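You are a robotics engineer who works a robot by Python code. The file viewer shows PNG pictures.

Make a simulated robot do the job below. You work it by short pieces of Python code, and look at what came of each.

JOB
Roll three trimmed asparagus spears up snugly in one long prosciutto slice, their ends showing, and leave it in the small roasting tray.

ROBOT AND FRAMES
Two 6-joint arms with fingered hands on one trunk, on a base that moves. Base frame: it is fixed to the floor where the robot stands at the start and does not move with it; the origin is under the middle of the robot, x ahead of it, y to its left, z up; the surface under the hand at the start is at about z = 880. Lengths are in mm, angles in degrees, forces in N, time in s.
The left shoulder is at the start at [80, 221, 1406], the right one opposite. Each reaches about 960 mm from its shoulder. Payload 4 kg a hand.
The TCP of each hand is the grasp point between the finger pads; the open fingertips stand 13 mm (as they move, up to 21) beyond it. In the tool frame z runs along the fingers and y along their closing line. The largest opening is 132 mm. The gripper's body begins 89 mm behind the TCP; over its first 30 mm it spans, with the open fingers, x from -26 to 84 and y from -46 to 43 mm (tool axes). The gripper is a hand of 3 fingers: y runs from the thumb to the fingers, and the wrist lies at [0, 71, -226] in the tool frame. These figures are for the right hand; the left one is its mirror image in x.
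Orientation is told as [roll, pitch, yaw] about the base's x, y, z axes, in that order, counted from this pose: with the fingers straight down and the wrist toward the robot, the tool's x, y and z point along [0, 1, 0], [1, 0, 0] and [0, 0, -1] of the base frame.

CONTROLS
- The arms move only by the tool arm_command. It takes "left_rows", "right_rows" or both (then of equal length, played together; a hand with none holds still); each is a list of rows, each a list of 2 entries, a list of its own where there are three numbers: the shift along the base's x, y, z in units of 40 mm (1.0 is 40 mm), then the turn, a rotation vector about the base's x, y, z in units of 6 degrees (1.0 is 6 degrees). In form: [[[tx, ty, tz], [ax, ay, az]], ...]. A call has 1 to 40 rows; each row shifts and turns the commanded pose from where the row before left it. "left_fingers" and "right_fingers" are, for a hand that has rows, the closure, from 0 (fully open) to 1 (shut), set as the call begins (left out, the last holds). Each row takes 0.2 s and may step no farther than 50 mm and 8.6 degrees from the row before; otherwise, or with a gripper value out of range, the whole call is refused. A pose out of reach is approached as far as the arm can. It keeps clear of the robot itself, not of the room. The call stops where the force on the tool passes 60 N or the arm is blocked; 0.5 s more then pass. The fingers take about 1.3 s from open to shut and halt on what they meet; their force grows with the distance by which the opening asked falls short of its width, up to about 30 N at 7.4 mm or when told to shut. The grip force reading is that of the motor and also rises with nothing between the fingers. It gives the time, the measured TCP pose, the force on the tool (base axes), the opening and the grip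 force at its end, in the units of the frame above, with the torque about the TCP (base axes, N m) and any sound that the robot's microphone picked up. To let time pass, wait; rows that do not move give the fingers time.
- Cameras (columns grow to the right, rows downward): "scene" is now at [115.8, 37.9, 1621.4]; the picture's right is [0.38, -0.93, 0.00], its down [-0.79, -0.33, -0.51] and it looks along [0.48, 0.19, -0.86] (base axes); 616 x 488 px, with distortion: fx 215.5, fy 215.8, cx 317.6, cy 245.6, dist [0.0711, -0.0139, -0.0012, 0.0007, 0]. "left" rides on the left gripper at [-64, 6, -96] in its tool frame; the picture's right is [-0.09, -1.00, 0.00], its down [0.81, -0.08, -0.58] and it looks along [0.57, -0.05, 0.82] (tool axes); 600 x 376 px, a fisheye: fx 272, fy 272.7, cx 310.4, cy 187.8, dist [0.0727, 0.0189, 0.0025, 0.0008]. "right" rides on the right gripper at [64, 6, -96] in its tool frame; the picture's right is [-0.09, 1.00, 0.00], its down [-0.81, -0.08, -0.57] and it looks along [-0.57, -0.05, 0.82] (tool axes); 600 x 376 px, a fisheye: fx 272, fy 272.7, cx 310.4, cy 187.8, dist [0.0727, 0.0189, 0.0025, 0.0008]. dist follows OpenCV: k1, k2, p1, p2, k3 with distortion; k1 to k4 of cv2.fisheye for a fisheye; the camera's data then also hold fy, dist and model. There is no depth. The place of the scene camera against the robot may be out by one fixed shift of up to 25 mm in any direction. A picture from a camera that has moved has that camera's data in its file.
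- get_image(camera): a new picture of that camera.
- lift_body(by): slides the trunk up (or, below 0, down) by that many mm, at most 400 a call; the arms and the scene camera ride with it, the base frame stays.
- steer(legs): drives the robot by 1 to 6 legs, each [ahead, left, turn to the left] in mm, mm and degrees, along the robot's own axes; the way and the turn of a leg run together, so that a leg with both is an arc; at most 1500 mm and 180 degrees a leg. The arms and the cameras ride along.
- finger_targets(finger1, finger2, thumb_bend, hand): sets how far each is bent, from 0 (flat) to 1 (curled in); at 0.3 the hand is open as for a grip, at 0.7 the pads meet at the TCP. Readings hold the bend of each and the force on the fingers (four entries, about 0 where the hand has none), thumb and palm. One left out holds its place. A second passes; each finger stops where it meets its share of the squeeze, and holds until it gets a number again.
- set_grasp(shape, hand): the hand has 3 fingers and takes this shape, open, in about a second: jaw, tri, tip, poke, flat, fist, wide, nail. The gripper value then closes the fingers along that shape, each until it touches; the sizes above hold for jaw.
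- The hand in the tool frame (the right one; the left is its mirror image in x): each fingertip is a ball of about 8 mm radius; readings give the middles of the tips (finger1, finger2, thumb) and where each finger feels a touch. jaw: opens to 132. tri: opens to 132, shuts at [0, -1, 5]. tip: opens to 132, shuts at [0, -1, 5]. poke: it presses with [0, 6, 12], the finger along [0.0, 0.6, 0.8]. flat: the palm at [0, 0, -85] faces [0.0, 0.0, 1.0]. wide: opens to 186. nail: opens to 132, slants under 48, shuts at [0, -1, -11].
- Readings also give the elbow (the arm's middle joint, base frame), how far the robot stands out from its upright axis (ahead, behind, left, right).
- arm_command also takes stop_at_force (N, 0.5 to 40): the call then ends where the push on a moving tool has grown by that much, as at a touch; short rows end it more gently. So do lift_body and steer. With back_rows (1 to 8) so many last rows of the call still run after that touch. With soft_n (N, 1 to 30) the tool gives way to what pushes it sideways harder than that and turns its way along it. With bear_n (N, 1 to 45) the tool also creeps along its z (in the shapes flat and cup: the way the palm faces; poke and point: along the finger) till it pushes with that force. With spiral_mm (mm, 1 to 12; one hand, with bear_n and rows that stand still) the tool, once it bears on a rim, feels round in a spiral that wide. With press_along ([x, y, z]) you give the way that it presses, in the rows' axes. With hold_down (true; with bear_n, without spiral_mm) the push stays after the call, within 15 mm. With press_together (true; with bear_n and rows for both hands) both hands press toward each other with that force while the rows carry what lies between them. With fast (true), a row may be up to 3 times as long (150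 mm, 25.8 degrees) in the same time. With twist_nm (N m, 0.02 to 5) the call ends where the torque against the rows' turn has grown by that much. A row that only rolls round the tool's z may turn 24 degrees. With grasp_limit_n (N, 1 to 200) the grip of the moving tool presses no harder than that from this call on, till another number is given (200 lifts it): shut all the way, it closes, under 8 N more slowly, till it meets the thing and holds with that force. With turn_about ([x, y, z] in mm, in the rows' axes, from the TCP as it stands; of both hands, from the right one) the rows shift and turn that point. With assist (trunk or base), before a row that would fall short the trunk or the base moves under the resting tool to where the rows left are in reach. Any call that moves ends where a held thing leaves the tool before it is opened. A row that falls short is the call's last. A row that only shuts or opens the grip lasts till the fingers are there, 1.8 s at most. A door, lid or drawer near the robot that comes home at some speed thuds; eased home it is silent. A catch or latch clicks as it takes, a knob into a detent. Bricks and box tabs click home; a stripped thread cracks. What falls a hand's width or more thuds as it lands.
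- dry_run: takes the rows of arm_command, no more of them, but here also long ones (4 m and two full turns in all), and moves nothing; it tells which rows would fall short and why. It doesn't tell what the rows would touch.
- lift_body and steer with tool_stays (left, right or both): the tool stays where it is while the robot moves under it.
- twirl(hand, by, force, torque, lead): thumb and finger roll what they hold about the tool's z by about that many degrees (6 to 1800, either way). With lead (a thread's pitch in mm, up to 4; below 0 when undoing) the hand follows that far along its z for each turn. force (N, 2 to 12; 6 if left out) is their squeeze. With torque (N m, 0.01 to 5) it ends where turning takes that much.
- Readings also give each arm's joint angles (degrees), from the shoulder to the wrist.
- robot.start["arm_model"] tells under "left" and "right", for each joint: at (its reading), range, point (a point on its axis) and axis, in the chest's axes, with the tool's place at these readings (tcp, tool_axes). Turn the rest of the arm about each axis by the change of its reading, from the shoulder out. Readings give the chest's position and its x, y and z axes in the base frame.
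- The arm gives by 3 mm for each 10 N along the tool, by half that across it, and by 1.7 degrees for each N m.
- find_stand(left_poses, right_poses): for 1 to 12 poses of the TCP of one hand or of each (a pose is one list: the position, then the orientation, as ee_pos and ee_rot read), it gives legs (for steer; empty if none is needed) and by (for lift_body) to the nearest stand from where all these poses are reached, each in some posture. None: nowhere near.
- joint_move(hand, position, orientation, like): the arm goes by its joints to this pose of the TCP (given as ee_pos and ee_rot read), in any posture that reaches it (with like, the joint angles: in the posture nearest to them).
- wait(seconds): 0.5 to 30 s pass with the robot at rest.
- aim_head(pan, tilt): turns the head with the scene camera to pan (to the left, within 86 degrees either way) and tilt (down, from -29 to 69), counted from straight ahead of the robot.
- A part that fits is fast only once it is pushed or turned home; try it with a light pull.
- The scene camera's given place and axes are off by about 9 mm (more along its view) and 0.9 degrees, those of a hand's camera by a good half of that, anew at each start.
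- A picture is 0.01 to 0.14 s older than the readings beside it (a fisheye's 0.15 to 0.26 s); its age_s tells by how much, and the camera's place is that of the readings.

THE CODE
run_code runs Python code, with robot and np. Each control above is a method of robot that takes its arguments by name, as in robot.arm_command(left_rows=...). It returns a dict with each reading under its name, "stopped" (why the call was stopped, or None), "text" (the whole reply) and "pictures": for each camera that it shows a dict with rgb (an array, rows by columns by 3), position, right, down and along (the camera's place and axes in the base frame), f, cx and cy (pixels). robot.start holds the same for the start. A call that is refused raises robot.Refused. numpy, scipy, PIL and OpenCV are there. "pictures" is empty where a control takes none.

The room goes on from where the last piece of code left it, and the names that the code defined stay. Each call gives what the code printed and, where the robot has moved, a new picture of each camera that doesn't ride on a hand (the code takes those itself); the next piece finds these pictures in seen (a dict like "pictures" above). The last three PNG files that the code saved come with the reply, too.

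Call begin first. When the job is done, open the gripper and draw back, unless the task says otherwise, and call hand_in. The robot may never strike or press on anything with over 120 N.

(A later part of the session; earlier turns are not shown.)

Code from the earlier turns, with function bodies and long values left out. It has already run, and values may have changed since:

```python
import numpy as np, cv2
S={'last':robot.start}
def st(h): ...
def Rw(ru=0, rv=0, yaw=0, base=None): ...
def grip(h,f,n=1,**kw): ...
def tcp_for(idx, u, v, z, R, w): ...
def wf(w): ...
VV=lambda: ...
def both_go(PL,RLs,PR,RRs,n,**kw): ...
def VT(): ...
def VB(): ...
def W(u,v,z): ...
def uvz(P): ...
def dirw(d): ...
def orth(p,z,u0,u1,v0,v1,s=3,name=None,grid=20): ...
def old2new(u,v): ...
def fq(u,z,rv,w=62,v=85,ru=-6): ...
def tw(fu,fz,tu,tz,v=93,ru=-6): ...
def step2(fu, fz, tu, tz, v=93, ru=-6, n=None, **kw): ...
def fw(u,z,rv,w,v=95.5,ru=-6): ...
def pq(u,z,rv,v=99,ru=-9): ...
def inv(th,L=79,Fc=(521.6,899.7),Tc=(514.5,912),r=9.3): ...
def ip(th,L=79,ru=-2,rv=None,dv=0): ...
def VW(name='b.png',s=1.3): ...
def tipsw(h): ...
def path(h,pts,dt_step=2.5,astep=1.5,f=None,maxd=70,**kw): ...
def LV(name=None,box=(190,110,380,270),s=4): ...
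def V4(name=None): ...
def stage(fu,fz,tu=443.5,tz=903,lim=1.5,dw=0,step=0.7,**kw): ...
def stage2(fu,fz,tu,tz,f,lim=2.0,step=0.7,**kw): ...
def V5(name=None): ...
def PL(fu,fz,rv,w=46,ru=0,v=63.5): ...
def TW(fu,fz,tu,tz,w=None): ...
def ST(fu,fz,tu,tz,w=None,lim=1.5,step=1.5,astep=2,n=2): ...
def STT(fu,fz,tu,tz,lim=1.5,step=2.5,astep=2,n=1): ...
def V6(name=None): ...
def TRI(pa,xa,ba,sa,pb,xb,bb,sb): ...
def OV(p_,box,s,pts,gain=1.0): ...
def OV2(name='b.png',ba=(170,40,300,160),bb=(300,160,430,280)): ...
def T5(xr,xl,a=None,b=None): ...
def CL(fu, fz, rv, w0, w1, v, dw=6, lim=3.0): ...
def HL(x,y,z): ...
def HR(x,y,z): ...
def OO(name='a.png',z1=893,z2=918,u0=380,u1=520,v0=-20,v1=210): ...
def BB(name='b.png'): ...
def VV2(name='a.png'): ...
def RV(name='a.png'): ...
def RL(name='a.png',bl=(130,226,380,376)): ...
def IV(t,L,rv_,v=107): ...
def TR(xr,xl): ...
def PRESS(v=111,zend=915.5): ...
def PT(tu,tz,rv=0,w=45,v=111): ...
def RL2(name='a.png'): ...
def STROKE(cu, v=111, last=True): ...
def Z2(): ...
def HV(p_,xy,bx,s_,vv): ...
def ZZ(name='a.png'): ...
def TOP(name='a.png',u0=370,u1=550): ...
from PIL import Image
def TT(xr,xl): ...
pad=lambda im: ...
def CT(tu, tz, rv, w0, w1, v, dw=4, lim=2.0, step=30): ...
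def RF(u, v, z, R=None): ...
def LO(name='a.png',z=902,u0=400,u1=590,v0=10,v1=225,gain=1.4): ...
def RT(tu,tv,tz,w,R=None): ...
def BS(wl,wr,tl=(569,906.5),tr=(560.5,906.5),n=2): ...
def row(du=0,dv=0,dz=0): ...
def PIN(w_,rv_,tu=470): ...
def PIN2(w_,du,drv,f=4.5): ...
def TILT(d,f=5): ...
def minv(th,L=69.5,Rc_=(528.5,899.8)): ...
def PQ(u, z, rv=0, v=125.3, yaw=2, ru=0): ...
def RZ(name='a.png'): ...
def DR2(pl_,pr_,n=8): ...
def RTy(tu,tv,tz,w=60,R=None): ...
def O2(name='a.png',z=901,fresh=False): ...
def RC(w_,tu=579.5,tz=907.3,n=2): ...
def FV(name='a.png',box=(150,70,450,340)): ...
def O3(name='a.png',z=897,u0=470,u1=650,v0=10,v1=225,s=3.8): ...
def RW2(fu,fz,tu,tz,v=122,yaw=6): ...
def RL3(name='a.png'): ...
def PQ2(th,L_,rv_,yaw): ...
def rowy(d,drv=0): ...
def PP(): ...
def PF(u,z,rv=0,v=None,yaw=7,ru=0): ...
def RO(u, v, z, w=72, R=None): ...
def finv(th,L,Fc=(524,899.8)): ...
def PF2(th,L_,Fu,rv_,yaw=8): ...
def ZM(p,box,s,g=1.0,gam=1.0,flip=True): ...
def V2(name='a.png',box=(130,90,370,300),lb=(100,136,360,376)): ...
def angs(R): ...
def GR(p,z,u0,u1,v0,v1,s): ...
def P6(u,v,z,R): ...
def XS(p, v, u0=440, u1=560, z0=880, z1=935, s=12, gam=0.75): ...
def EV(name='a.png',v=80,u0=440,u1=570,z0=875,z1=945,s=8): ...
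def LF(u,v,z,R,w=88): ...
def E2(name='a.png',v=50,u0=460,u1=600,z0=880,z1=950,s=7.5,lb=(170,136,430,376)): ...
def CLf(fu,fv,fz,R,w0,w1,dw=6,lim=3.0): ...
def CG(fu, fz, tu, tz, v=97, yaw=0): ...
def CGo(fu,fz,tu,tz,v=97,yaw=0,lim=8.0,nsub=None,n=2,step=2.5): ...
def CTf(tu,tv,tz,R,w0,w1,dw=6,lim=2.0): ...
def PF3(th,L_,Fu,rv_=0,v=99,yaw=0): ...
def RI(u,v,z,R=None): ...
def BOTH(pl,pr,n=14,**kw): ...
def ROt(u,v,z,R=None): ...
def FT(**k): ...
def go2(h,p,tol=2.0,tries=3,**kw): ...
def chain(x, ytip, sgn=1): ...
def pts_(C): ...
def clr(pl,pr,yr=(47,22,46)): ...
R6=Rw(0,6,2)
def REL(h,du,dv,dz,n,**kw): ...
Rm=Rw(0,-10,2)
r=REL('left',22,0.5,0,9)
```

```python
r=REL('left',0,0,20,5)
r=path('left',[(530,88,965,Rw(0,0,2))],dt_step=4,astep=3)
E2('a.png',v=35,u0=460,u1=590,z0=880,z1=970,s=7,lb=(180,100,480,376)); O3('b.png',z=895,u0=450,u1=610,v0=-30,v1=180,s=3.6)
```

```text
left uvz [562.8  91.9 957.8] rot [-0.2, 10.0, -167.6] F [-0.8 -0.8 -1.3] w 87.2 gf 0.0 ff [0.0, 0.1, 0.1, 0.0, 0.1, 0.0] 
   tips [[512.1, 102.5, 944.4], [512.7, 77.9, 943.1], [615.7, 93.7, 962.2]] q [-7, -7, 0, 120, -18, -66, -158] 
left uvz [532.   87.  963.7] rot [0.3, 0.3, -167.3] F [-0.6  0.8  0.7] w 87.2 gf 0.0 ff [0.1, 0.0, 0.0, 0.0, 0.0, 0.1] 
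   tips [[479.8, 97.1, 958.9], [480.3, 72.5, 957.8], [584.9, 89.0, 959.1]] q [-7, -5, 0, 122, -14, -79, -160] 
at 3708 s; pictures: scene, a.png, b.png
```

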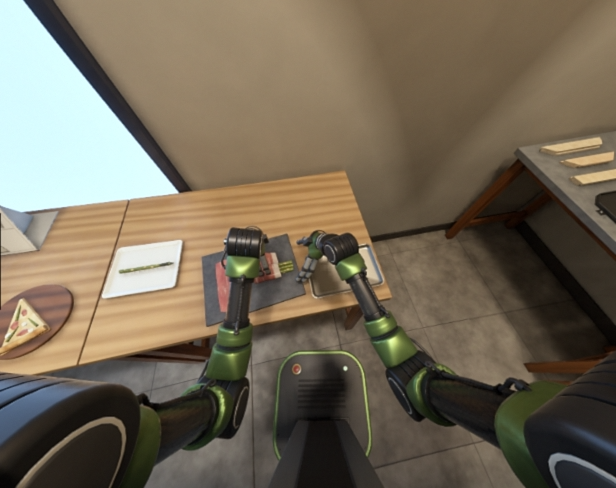

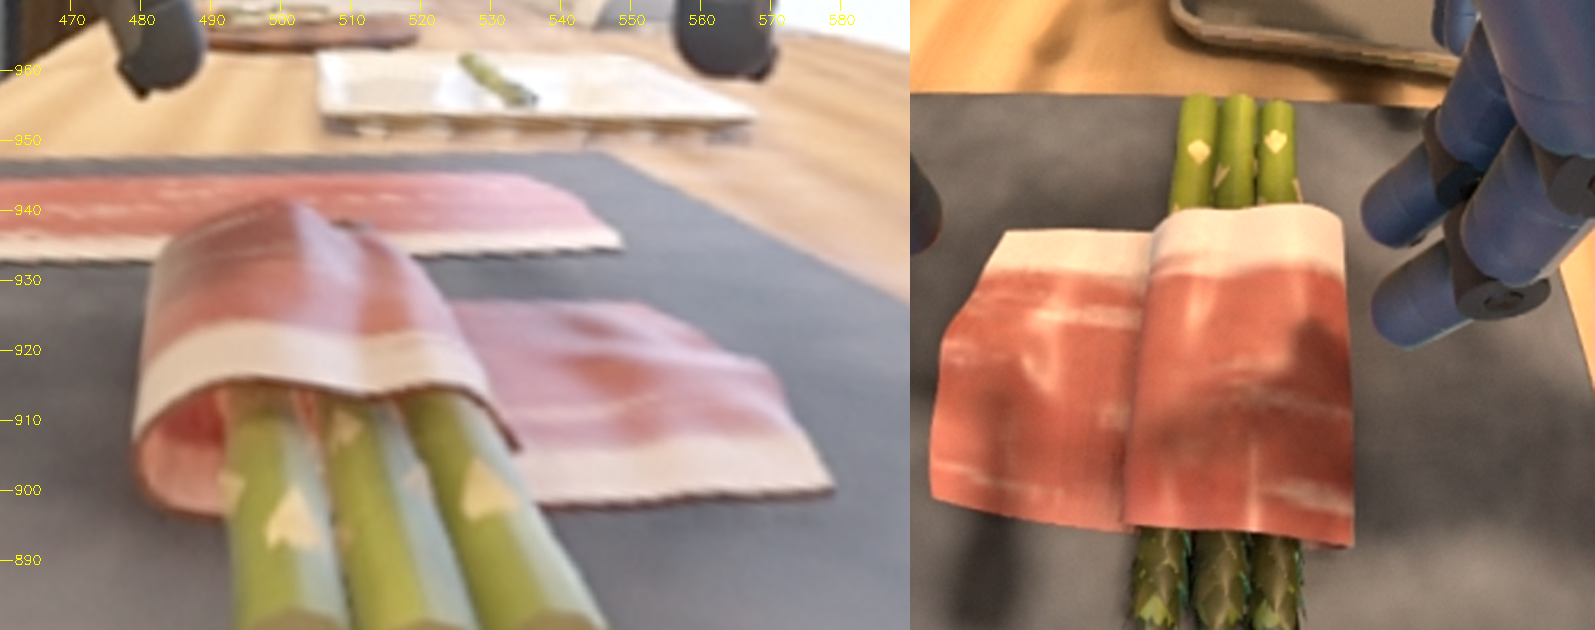

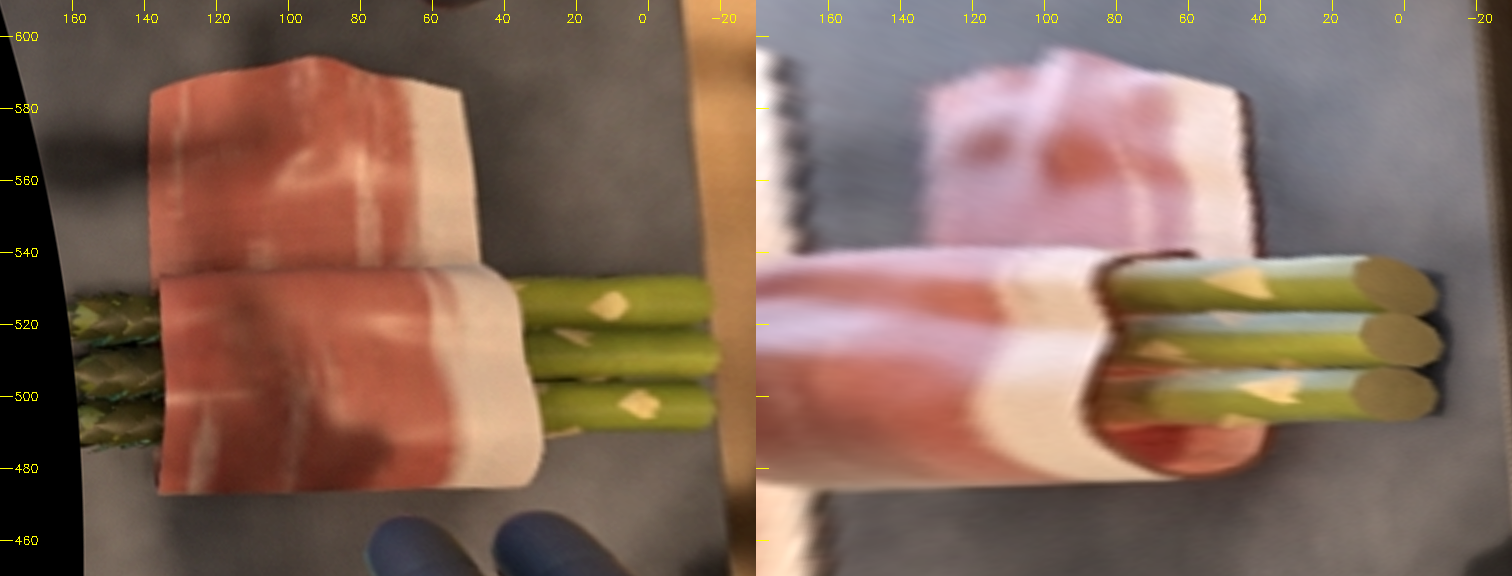

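```python
Rm2=Rw(0,-12,2)
r=grip('left',wf(110),n=2)
r=path('left',[LF(460,87,945,Rm2,110)],dt_step=4,astep=3)
r=path('left',[LF(462,87,904,Rm2,110)],dt_step=2.5,stop_at_force=2.5); print(r['stopped'])
r=REL('left',10,0,1,5)
r=REL('left',7,0,3,5)
E2('a.png',v=35,u0=460,u1=590,z0=880,z1=970,s=7,lb=(200,100,520,376))
```

```text
left uvz [519.9  88.7 964.1] rot [-0.3, 11.7, -167.4] F [-0.1  0.4 -0.3] w 109.7 gf 0.1 ff [0.0, 0.1, 0.0, 0.0, 0.0, 0.0] 
   tips [[458.6, 98.2, 946.7], [459.4, 74.6, 946.6], [583.5, 91.3, 973.2]] q [-11, -14, 0, 127, -22, -66, -154] 
left uvz [521.6  89.6 921.3] rot [-0.2, 12.1, -167.4] F [-0.   0.4  0.6] w 109.7 gf 0.1 ff [0.1, 0.0, 0.1, 0.0, 0.1, 0.0] 
   tips [[460.6, 99.1, 903.4], [461.3, 75.5, 903.4], [585.2, 92.1, 930.8]] q [-11, -15, 0, 121, -24, -58, -151] 
None
left uvz [533.8  88.2 920.2] rot [-0.2, 12.0, -167.4] F [-0.3  0.8 -0.6] w 109.8 gf 0.1 ff [0.0, 0.0, 0.0, 0.0, 0.1, 0.0] 
   tips [[472.7, 97.6, 902.4], [473.4, 74.1, 902.4], [597.4, 90.7, 929.6]] q [-10, -14, 0, 120, -23, -58, -152] 
left uvz [540.4  89.9 925.4] rot [-0.2, 12.1, -167.4] F [ 0. -1. -1.] w 109.7 gf 0.1 ff [0.0, 0.1, 0.0, 0.1, 0.0, 0.0] 
   tips [[479.3, 99.4, 907.5], [480.1, 75.8, 907.5], [604.0, 92.4, 934.9]] q [-9, -13, 0, 119, -22, -59, -153]
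at 3717 s; pictures: scene, a.png
```

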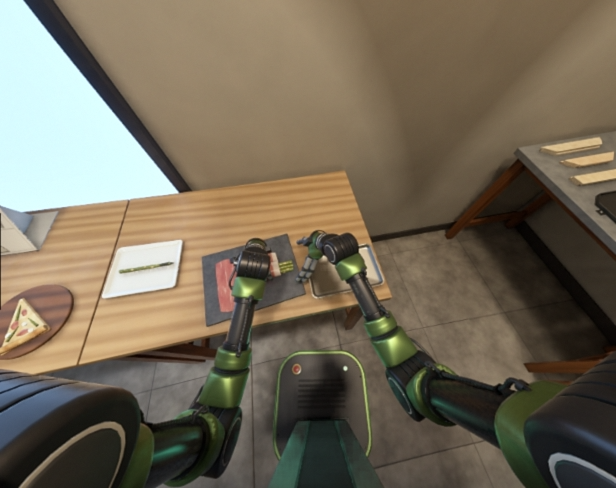

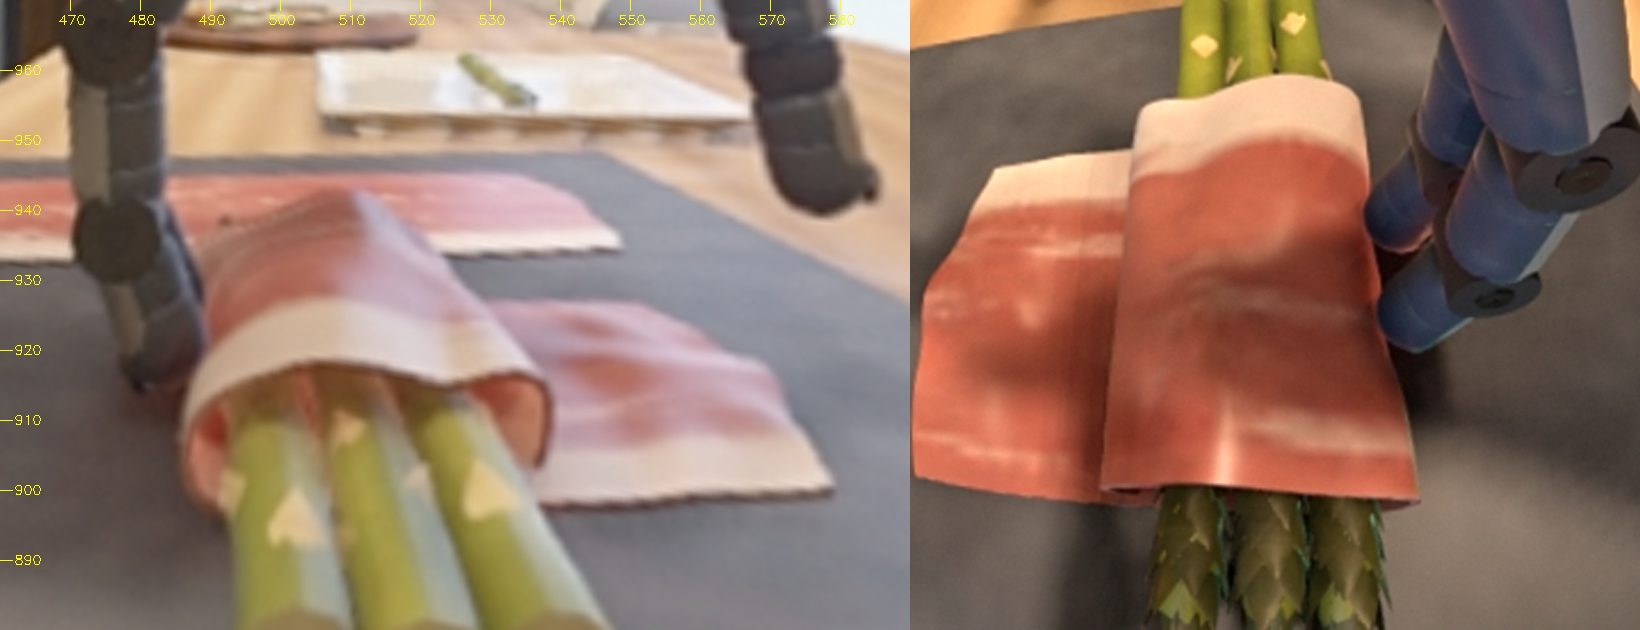

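```python
r=path('left',[LF(487,87,911,Rm2,110),LF(493,87,914,Rm2,110)],dt_step=1.5)
E2('a.png',v=35,u0=460,u1=590,z0=880,z1=970,s=7,lb=(200,100,520,376))
r=path('left',[LF(503,87,917,Rm2,110)],dt_step=1.5)
E2('b.png',v=35,u0=460,u1=590,z0=880,z1=970,s=7,lb=(200,100,520,376))
```

```text
left uvz [554.   89.1 931.2] rot [0.4, 11.9, -167.3] F [-1.5 -0.3  0.4] w 109.6 gf 0.0 ff [0.0, 0.1, 0.1, 0.1, 0.0, 0.1] 
   tips [[492.9, 98.4, 913.4], [494.1, 75.1, 913.7], [617.6, 91.7, 940.5]] q [-8, -11, 0, 118, -20, -60, -155] 
left uvz [565.3  89.4 935. ] rot [-0.2, 11.9, -168.0] F [-0.6 -0.3  0.8] w 110.5 gf 0.0 ff [0.0, 0.0, 0.0, 0.0, 0.0, 0.0] 
   tips [[504.2, 99.6, 917.3], [504.6, 75.2, 916.8], [628.9, 91.3, 944.3]] q [-7, -9, 0, 118, -20, -60, -156]
at 3723 s; pictures: scene, a.png, b.png
```

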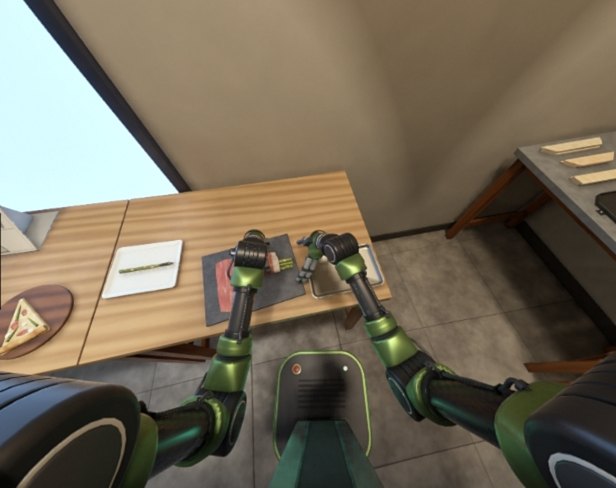

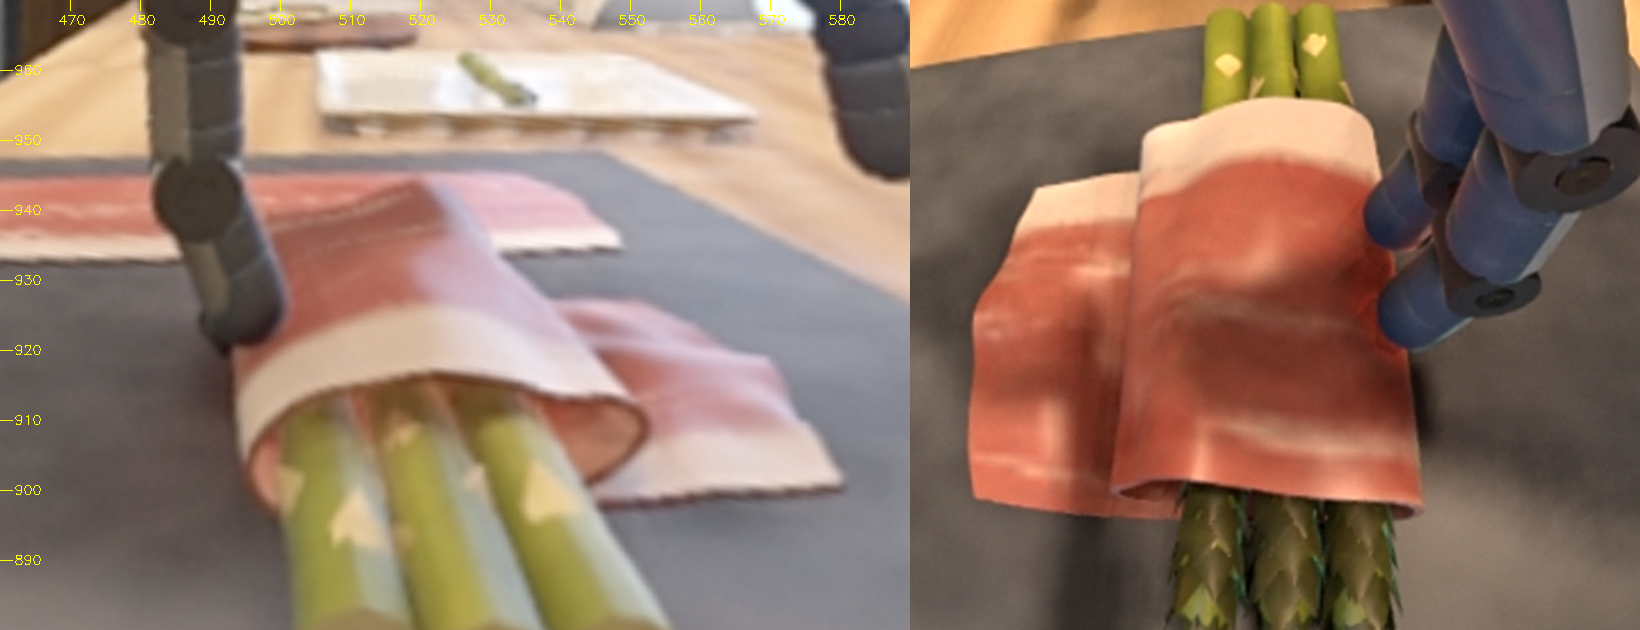

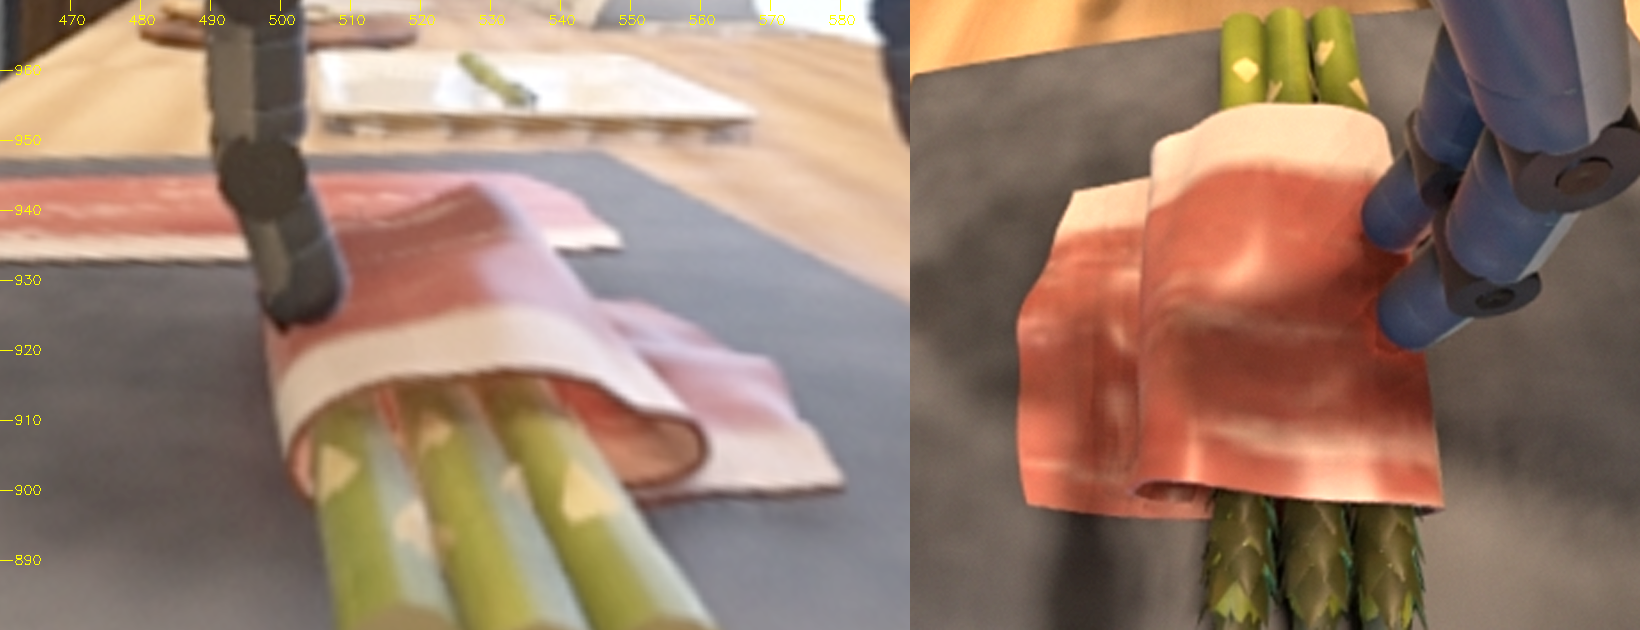

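```python
O3('b.png',z=903,u0=470,u1=630,v0=-30,v1=180,s=3.6)
Image.fromarray(np.hstack([XS(S['R'],36,495,595,885,935,8),XS(S['L'],137,495,595,885,935,8)])).save('a.png')
```

```text
at 3724 s; pictures: scene, b.png, a.png
```

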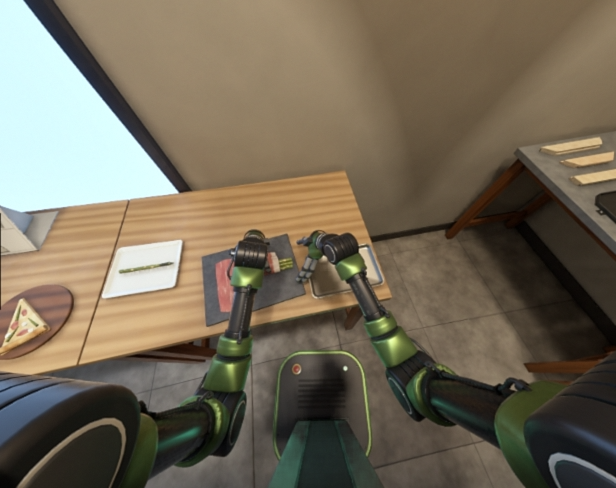

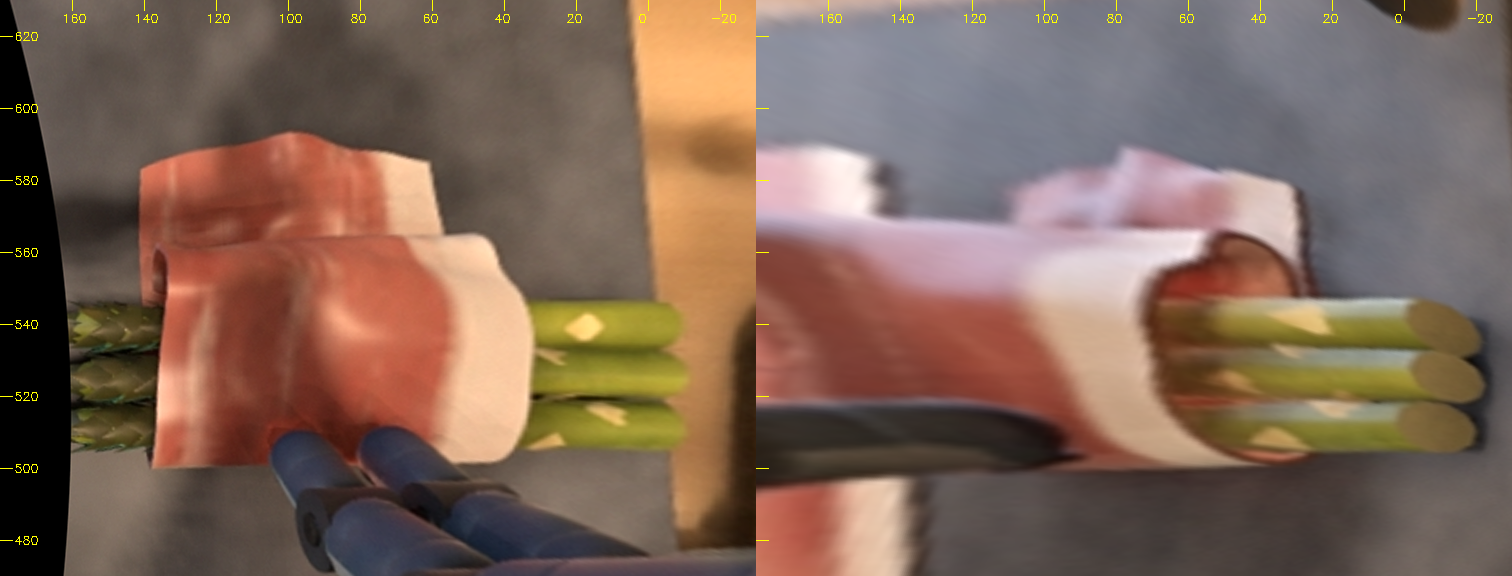

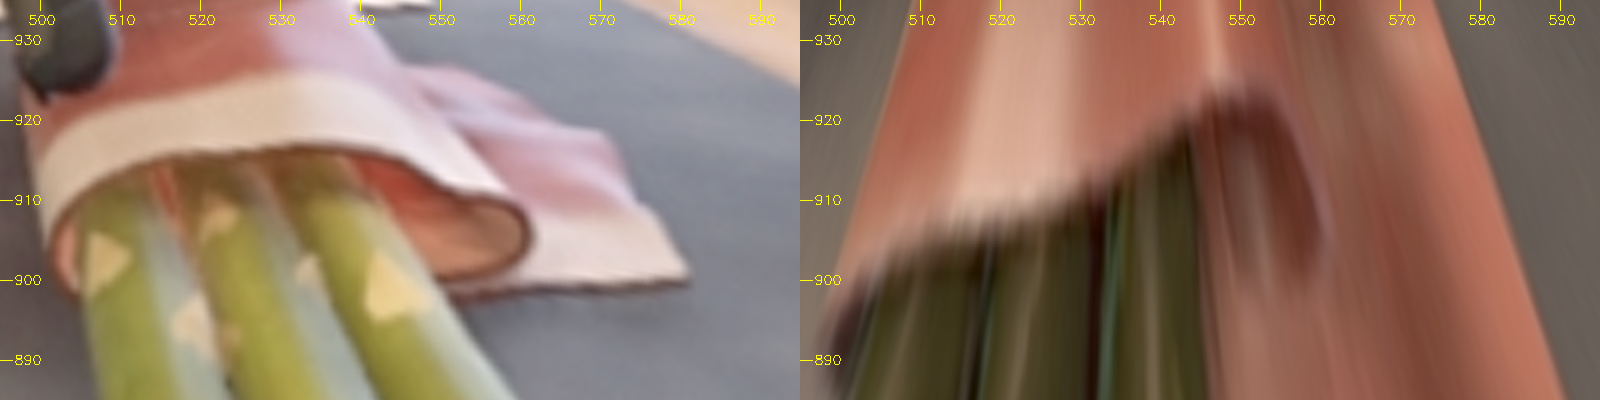

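```python
CGo(504,917.5,585,925,v=87,yaw=2,lim=3,step=2.5)
CGo(504,917.5,572,913,v=87,yaw=2,lim=3,step=2.0)
CGo(504,917.5,564,909.5,v=87,yaw=2,lim=3,step=1.5)
E2('a.png',v=35,u0=470,u1=600,z0=880,z1=970,s=7,lb=(170,110,470,376))
```

```text
F [505.4  87.  917.7] T [585.5  91.  924.7] w 64.2 [0.0, 0.0, 0.1, 0.1, 0.0, 0.1] [0.8, -0.3, 1.0]
F [502.9  84.  916.1] T [570.8  86.7 912.7] w 51.2 [0.0, 0.1, 0.1, 0.0, 0.1, 0.0] [0.9, 0.8, -1.1]
F [506.1  84.5 917.2] T [563.8  87.5 909.7] w 43.0 [0.0, 0.1, 0.0, 0.0, 0.1, 0.0] [-0.7, 0.4, 1.7]
at 3735 s; pictures: scene, a.png
```

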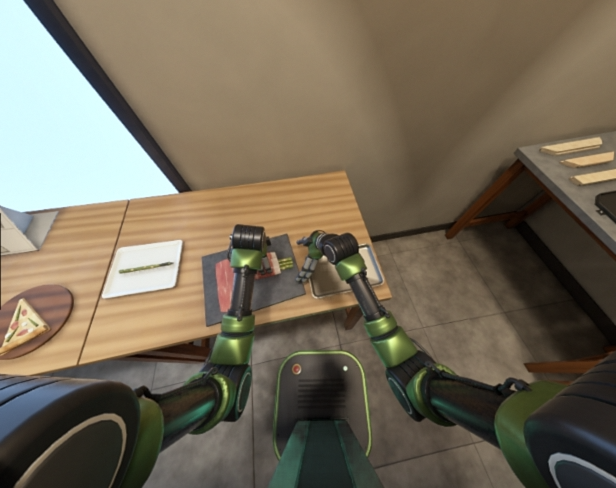

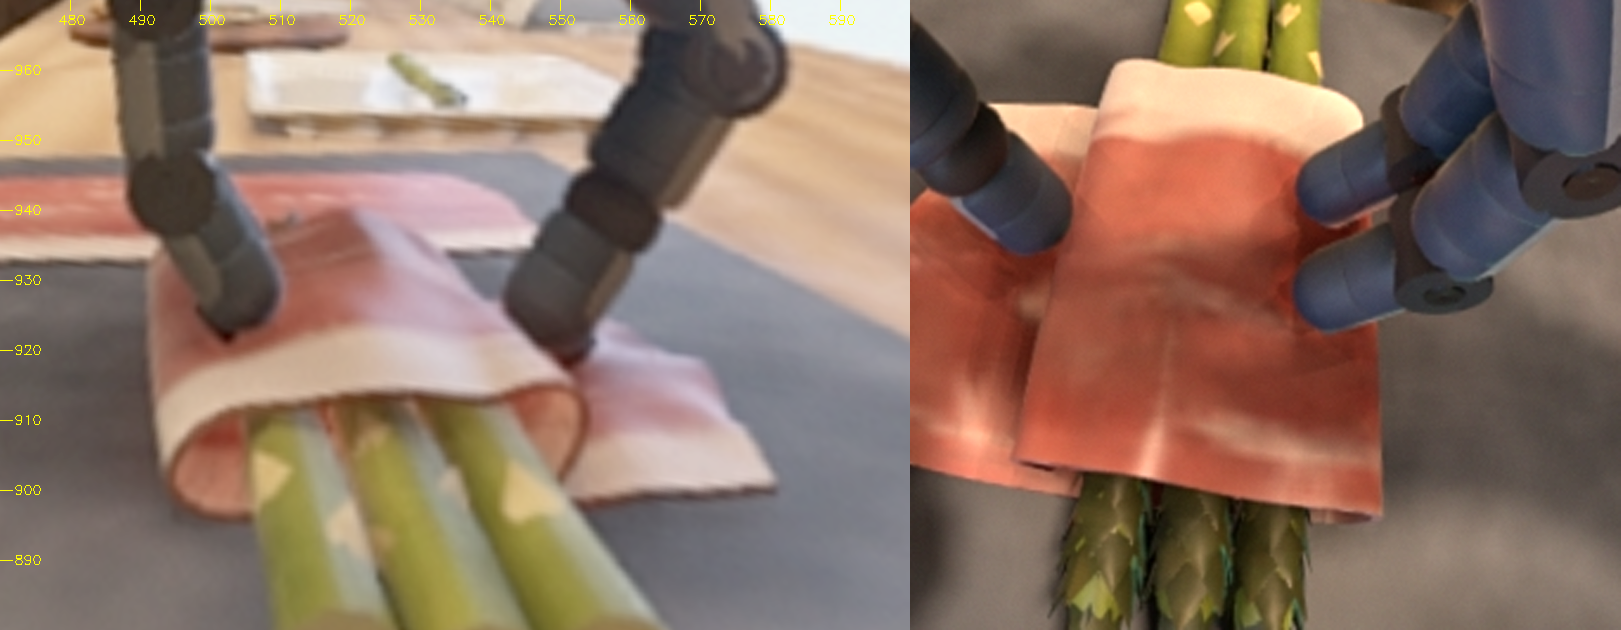

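```python
r=REL('left',3,0,8,4)
r=grip('left',wf(60),n=1,grasp_limit_n=8)
def LT(u,v,z,R,w): return (*tcp_for(2,u,v,z,R,w),R)
Rt=Rw(0,4,1)
r=REL('left',0,0,10,3)
r=grip('left',wf(100),n=3); st('left')
r=path('left',[LT(575,90,922,Rt,100)],dt_step=4,astep=2.5)
r=path('left',[LT(571,90,908,Rt,100)],dt_step=2,stop_at_force=2.5); print(r['stopped'])
E2('a.png',v=35,u0=470,u1=600,z0=880,z1=970,s=7,lb=(120,110,420,376))
```

```text
left uvz [538.6  87.  925. ] rot [-0.3, -8.1, -167.3] F [-0.1  0.  -0.4] w 42.9 gf 0.0 ff [0.0, 0.0, 0.0, 0.0, 0.0, 0.0] 
   tips [[508.8, 98.0, 924.7], [509.3, 73.5, 924.2], [569.0, 88.8, 916.7]] q [-5, -1, 0, 112, -11, -81, -162] 
left uvz [539.   86.7 934.6] rot [-0.3, -8.0, -167.3] F [-0.2 -0.2 -0.3] w 59.8 gf 0.0 ff [0.0, 0.1, 0.0, 0.0, 0.0, 0.0] 
   tips [[500.8, 96.6, 935.3], [501.8, 74.1, 935.1], [577.5, 88.0, 925.7]] q [-5, 0, 0, 114, -11, -83, -162] 
left uvz [539.   87.1 934.6] rot [-0.3, -8.0, -167.3] F [-1.9 -0.7  1. ] w 99.5 gf 0.1 ff [0.0, 0.1, 0.0, 0.0, 0.0, 0.0] 
   tips [[481.0, 97.0, 937.1], [480.7, 72.6, 938.2], [596.6, 89.7, 922.7]] q [-5, 0, 0, 114, -11, -83, -162] 
left uvz [517.   89.2 930.6] rot [0.4, -4.1, -168.4] F [-0.1 -0.4 -0.1] w 99.5 gf 0.1 ff [0.0, 0.0, 0.0, 0.1, 0.1, 0.0] 
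   tips [[459.2, 100.2, 929.0], [458.4, 75.8, 930.4], [575.4, 90.7, 922.6]] q [-6, -6, 0, 118, -12, -78, -161] 
left uvz [512.8  88.6 916.6] rot [-0.3, -4.0, -168.4] F [ 0.3  0.3 -0.3] w 99.5 gf 0.1 ff [0.0, 0.0, 0.0, 0.1, 0.0, 0.0] 
   tips [[455.0, 99.6, 915.1], [454.2, 75.2, 916.1], [571.2, 90.1, 908.7]] q [-7, -7, 0, 117, -12, -76, -160] 
None
at 3744 s; pictures: scene, a.png
```

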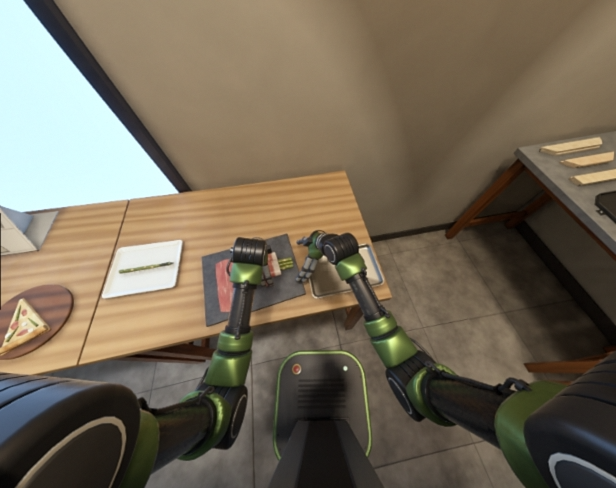

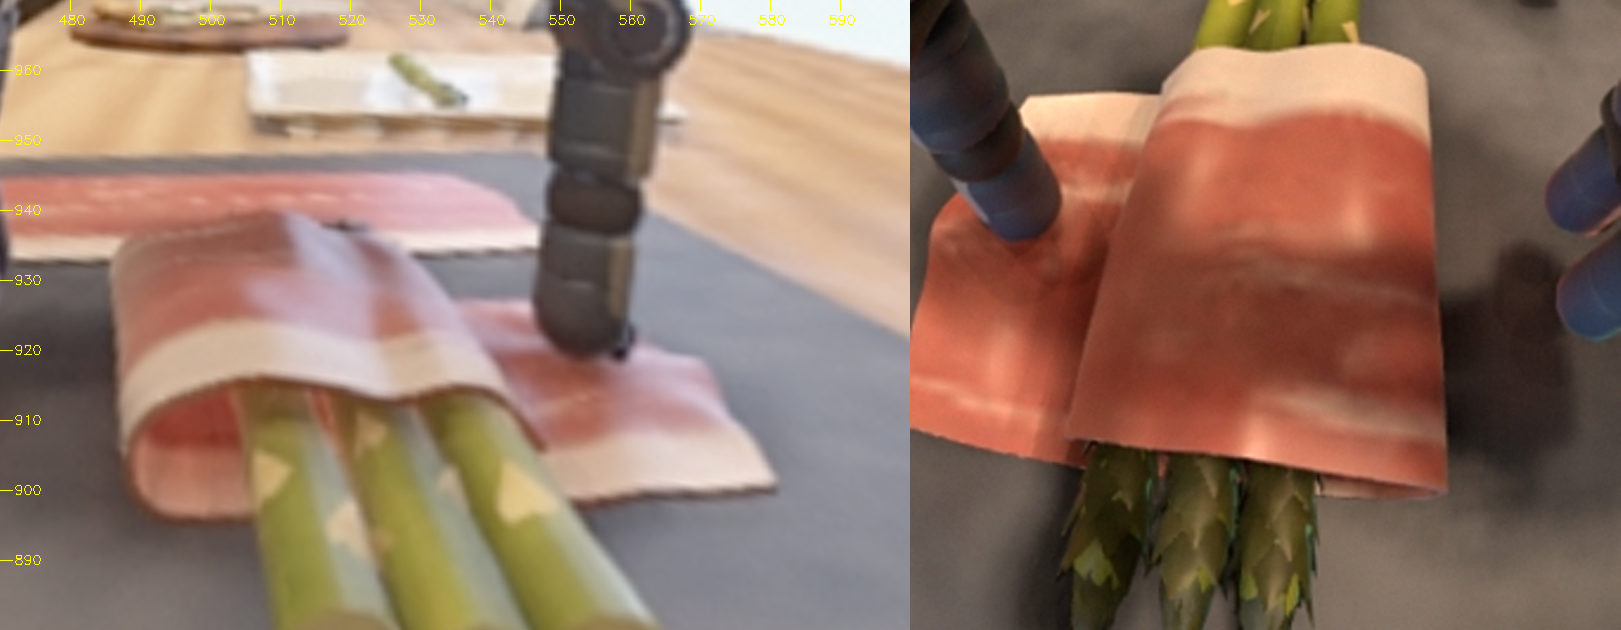

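```python
r=path('left',[LT(566,90,924,Rt,100),LT(544,90,924,Rt,100)],dt_step=3)
r=path('left',[LT(544,90,915.5,Rt,100)],dt_step=1.0,stop_at_force=1.5); print(r['stopped'])
E2('a.png',v=35,u0=470,u1=600,z0=880,z1=970,s=7,lb=(120,110,420,376))
```

```text
left uvz [485.9  89.4 932.8] rot [0.2, -4.2, -168.4] F [-0.4 -0.   0.4] w 99.5 gf 0.1 ff [0.0, 0.0, 0.1, 0.0, 0.0, 0.1] 
   tips [[428.1, 100.4, 931.4], [427.3, 76.0, 932.7], [544.3, 90.9, 924.7]] q [-8, -11, 0, 123, -13, -78, -159] 
left uvz [485.   90.1 926.6] rot [0.0, -3.6, -168.8] F [ 0.1 -0.3  0.9] w 99.5 gf 0.1 ff [0.0, 0.0, 0.0, 0.1, 0.0, 0.1] 
   tips [[427.3, 101.5, 924.6], [426.3, 77.1, 925.8], [543.5, 91.2, 919.1]] q [-8, -11, 0, 122, -13, -77, -159] STOP stopped in row 10 (left hand): the force on the tool changed by as much as was asked; the commanded pose now lies on the row's line, as far along as the tool got
stopped in row 10 (left hand): the force on the tool changed by as much as was asked; the commanded pose now lies on the row's line, as far along as the tool got
at 3750 s; pictures: scene, a.png
```

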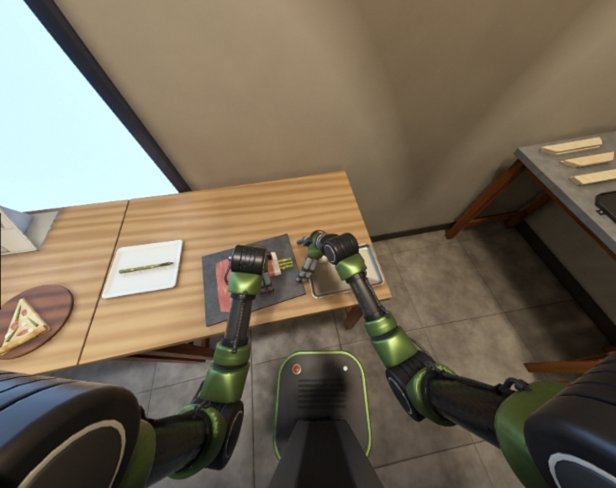

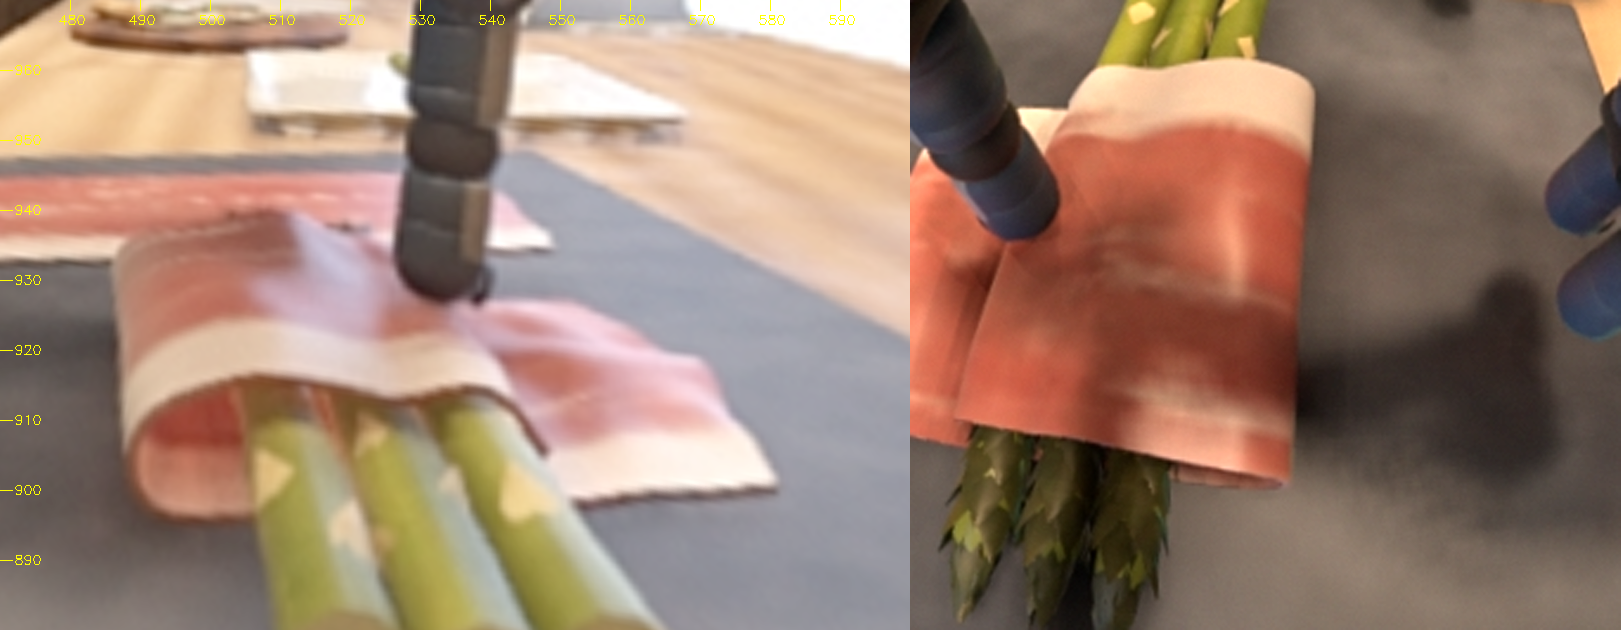

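```python
for d in ((0,0,-2.3),(4,0,-2),(3,0,-3.5)):
    r=REL('left',*d,3)
    if r['left_ft_force'][2]>5: break
E2('a.png',v=35,u0=470,u1=600,z0=880,z1=970,s=7,lb=(120,110,420,376))
```

```text
left uvz [485.5  89.2 924.8] rot [0.0, -3.5, -168.8] F [0.5 1.  2.4] w 99.5 gf 0.0 ff [0.0, 0.0, 0.1, 0.0, 0.0, 0.0] 
   tips [[427.8, 100.6, 922.7], [426.8, 76.2, 923.9], [543.9, 90.3, 917.4]] q [-8, -11, 0, 122, -13, -76, -159] 
left uvz [489.4  89.3 922.8] rot [-0.1, -3.3, -168.7] F [-0.1  0.7  4.3] w 99.4 gf 0.2 ff [0.1, 0.0, 0.0, 0.1, 0.0, 0.0] 
   tips [[431.7, 100.6, 920.5], [430.7, 76.2, 921.7], [548.9, 90.3, 915.5]] q [-8, -11, 0, 121, -13, -76, -159] 
left uvz [495.3  88.1 920.1] rot [0.0, -2.8, -168.7] F [3.  1.8 6.3] w 100.3 gf 0.1 ff [0.0, 0.0, 0.1, 0.0, 0.0, 0.0] 
   tips [[437.7, 99.4, 917.3], [436.7, 74.9, 918.5], [555.4, 88.3, 912.8]] q [-8, -11, 0, 120, -13, -75, -159]
at 3754 s; pictures: scene, a.png
```

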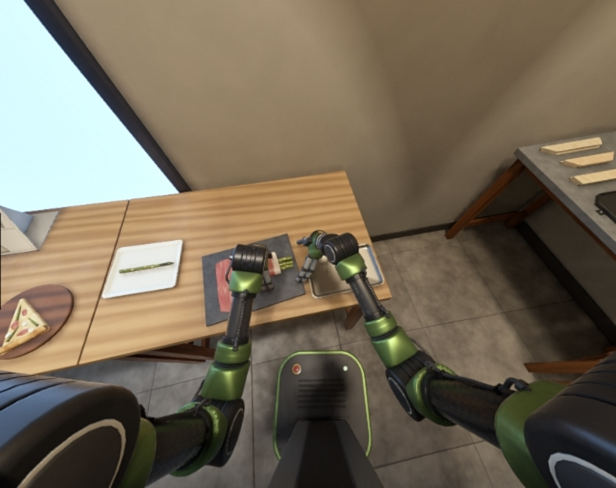

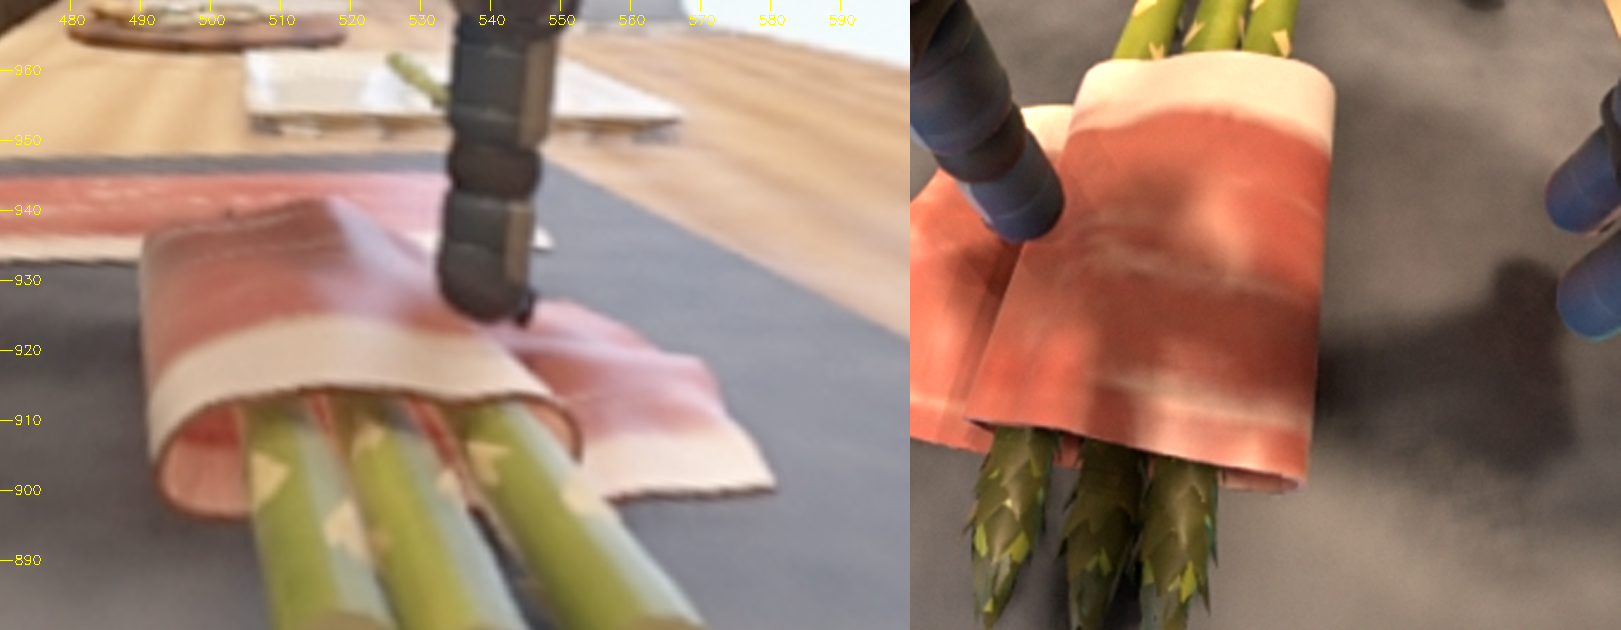

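```python
for d in ((4,0.5,-0.5),(4,0.5,-2.5),(2.5,0,-2.5)):
    r=REL('left',*d,3)
    if r['left_ft_force'][2]>7: break
E2('a.png',v=35,u0=470,u1=600,z0=880,z1=970,s=7,lb=(120,110,420,376))
```

```text
left uvz [497.9  88.7 919.6] rot [0.0, -2.7, -168.7] F [ 2.1 -0.2  6.4] w 100.9 gf 0.0 ff [0.0, 0.1, 0.0, 0.0, 0.0, 0.1] 
   tips [[440.2, 100.0, 916.7], [439.2, 75.6, 917.9], [557.6, 89.7, 912.4]] q [-8, -10, 0, 120, -13, -75, -159] 
left uvz [500.1  89.7 915.7] rot [-0.1, -3.5, -168.7] F [ 0.9 -0.3  0.6] w 97.1 gf 0.0 ff [0.1, 0.0, 0.1, 0.0, 0.0, 0.0] 
   tips [[442.4, 101.0, 913.6], [441.4, 76.6, 914.8], [556.7, 90.4, 907.8]] q [-7, -10, 0, 119, -13, -75, -160] 
left uvz [502.9  90.6 912.3] rot [-0.1, -3.7, -168.7] F [-0.5 -0.1  1.1] w 99.7 gf 0.1 ff [0.1, 0.0, 0.1, 0.0, 0.1, 0.0] 
   tips [[445.2, 101.9, 910.4], [444.2, 77.5, 911.6], [561.9, 91.2, 905.0]] q [-7, -9, 0, 118, -12, -74, -160]
at 3758 s; pictures: scene, a.png
```

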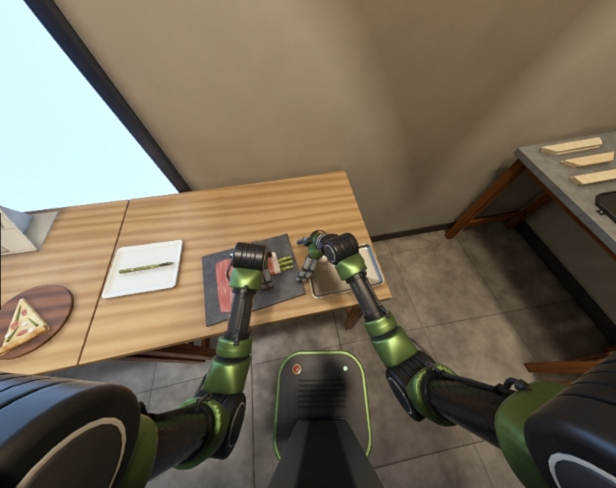

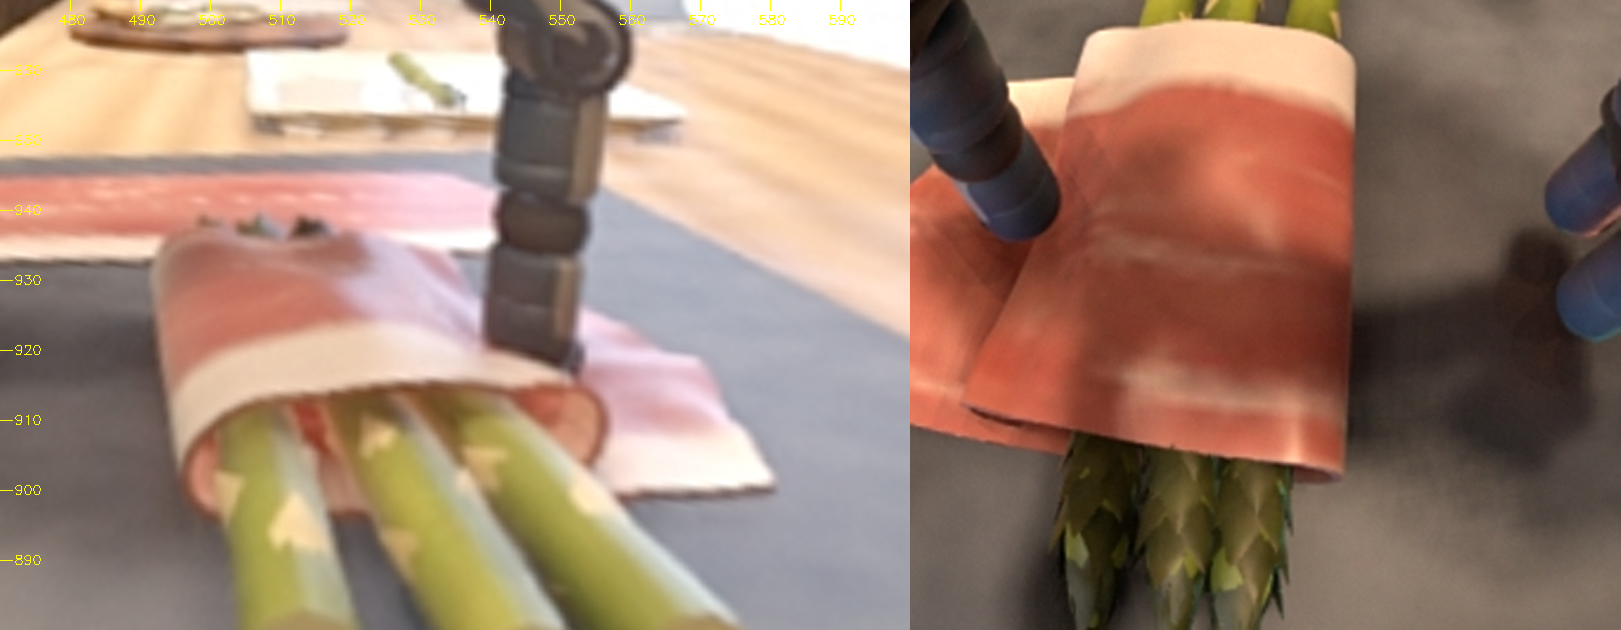

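```python
O3('b.png',z=901,u0=460,u1=620,v0=-30,v1=180,s=3.6)
r=REL('left',-14,0,-0.3,9)
E2('a.png',v=35,u0=470,u1=600,z0=880,z1=970,s=7,lb=(120,110,420,376));O3('c.png',z=901,u0=460,u1=620,v0=-30,v1=180,s=3.6)
```

```text
left uvz [489.4  91.5 912.6] rot [-0.1, -3.6, -168.6] F [ 0.4 -0.6  0.6] w 99.6 gf 0.1 ff [0.0, 0.0, 0.1, 0.1, 0.1, 0.1] 
   tips [[431.6, 102.7, 910.6], [430.7, 78.3, 911.8], [547.9, 93.1, 904.4]] q [-8, -11, 0, 120, -13, -74, -159]
at 3761 s; pictures: scene, b.png, a.png, c.png
```

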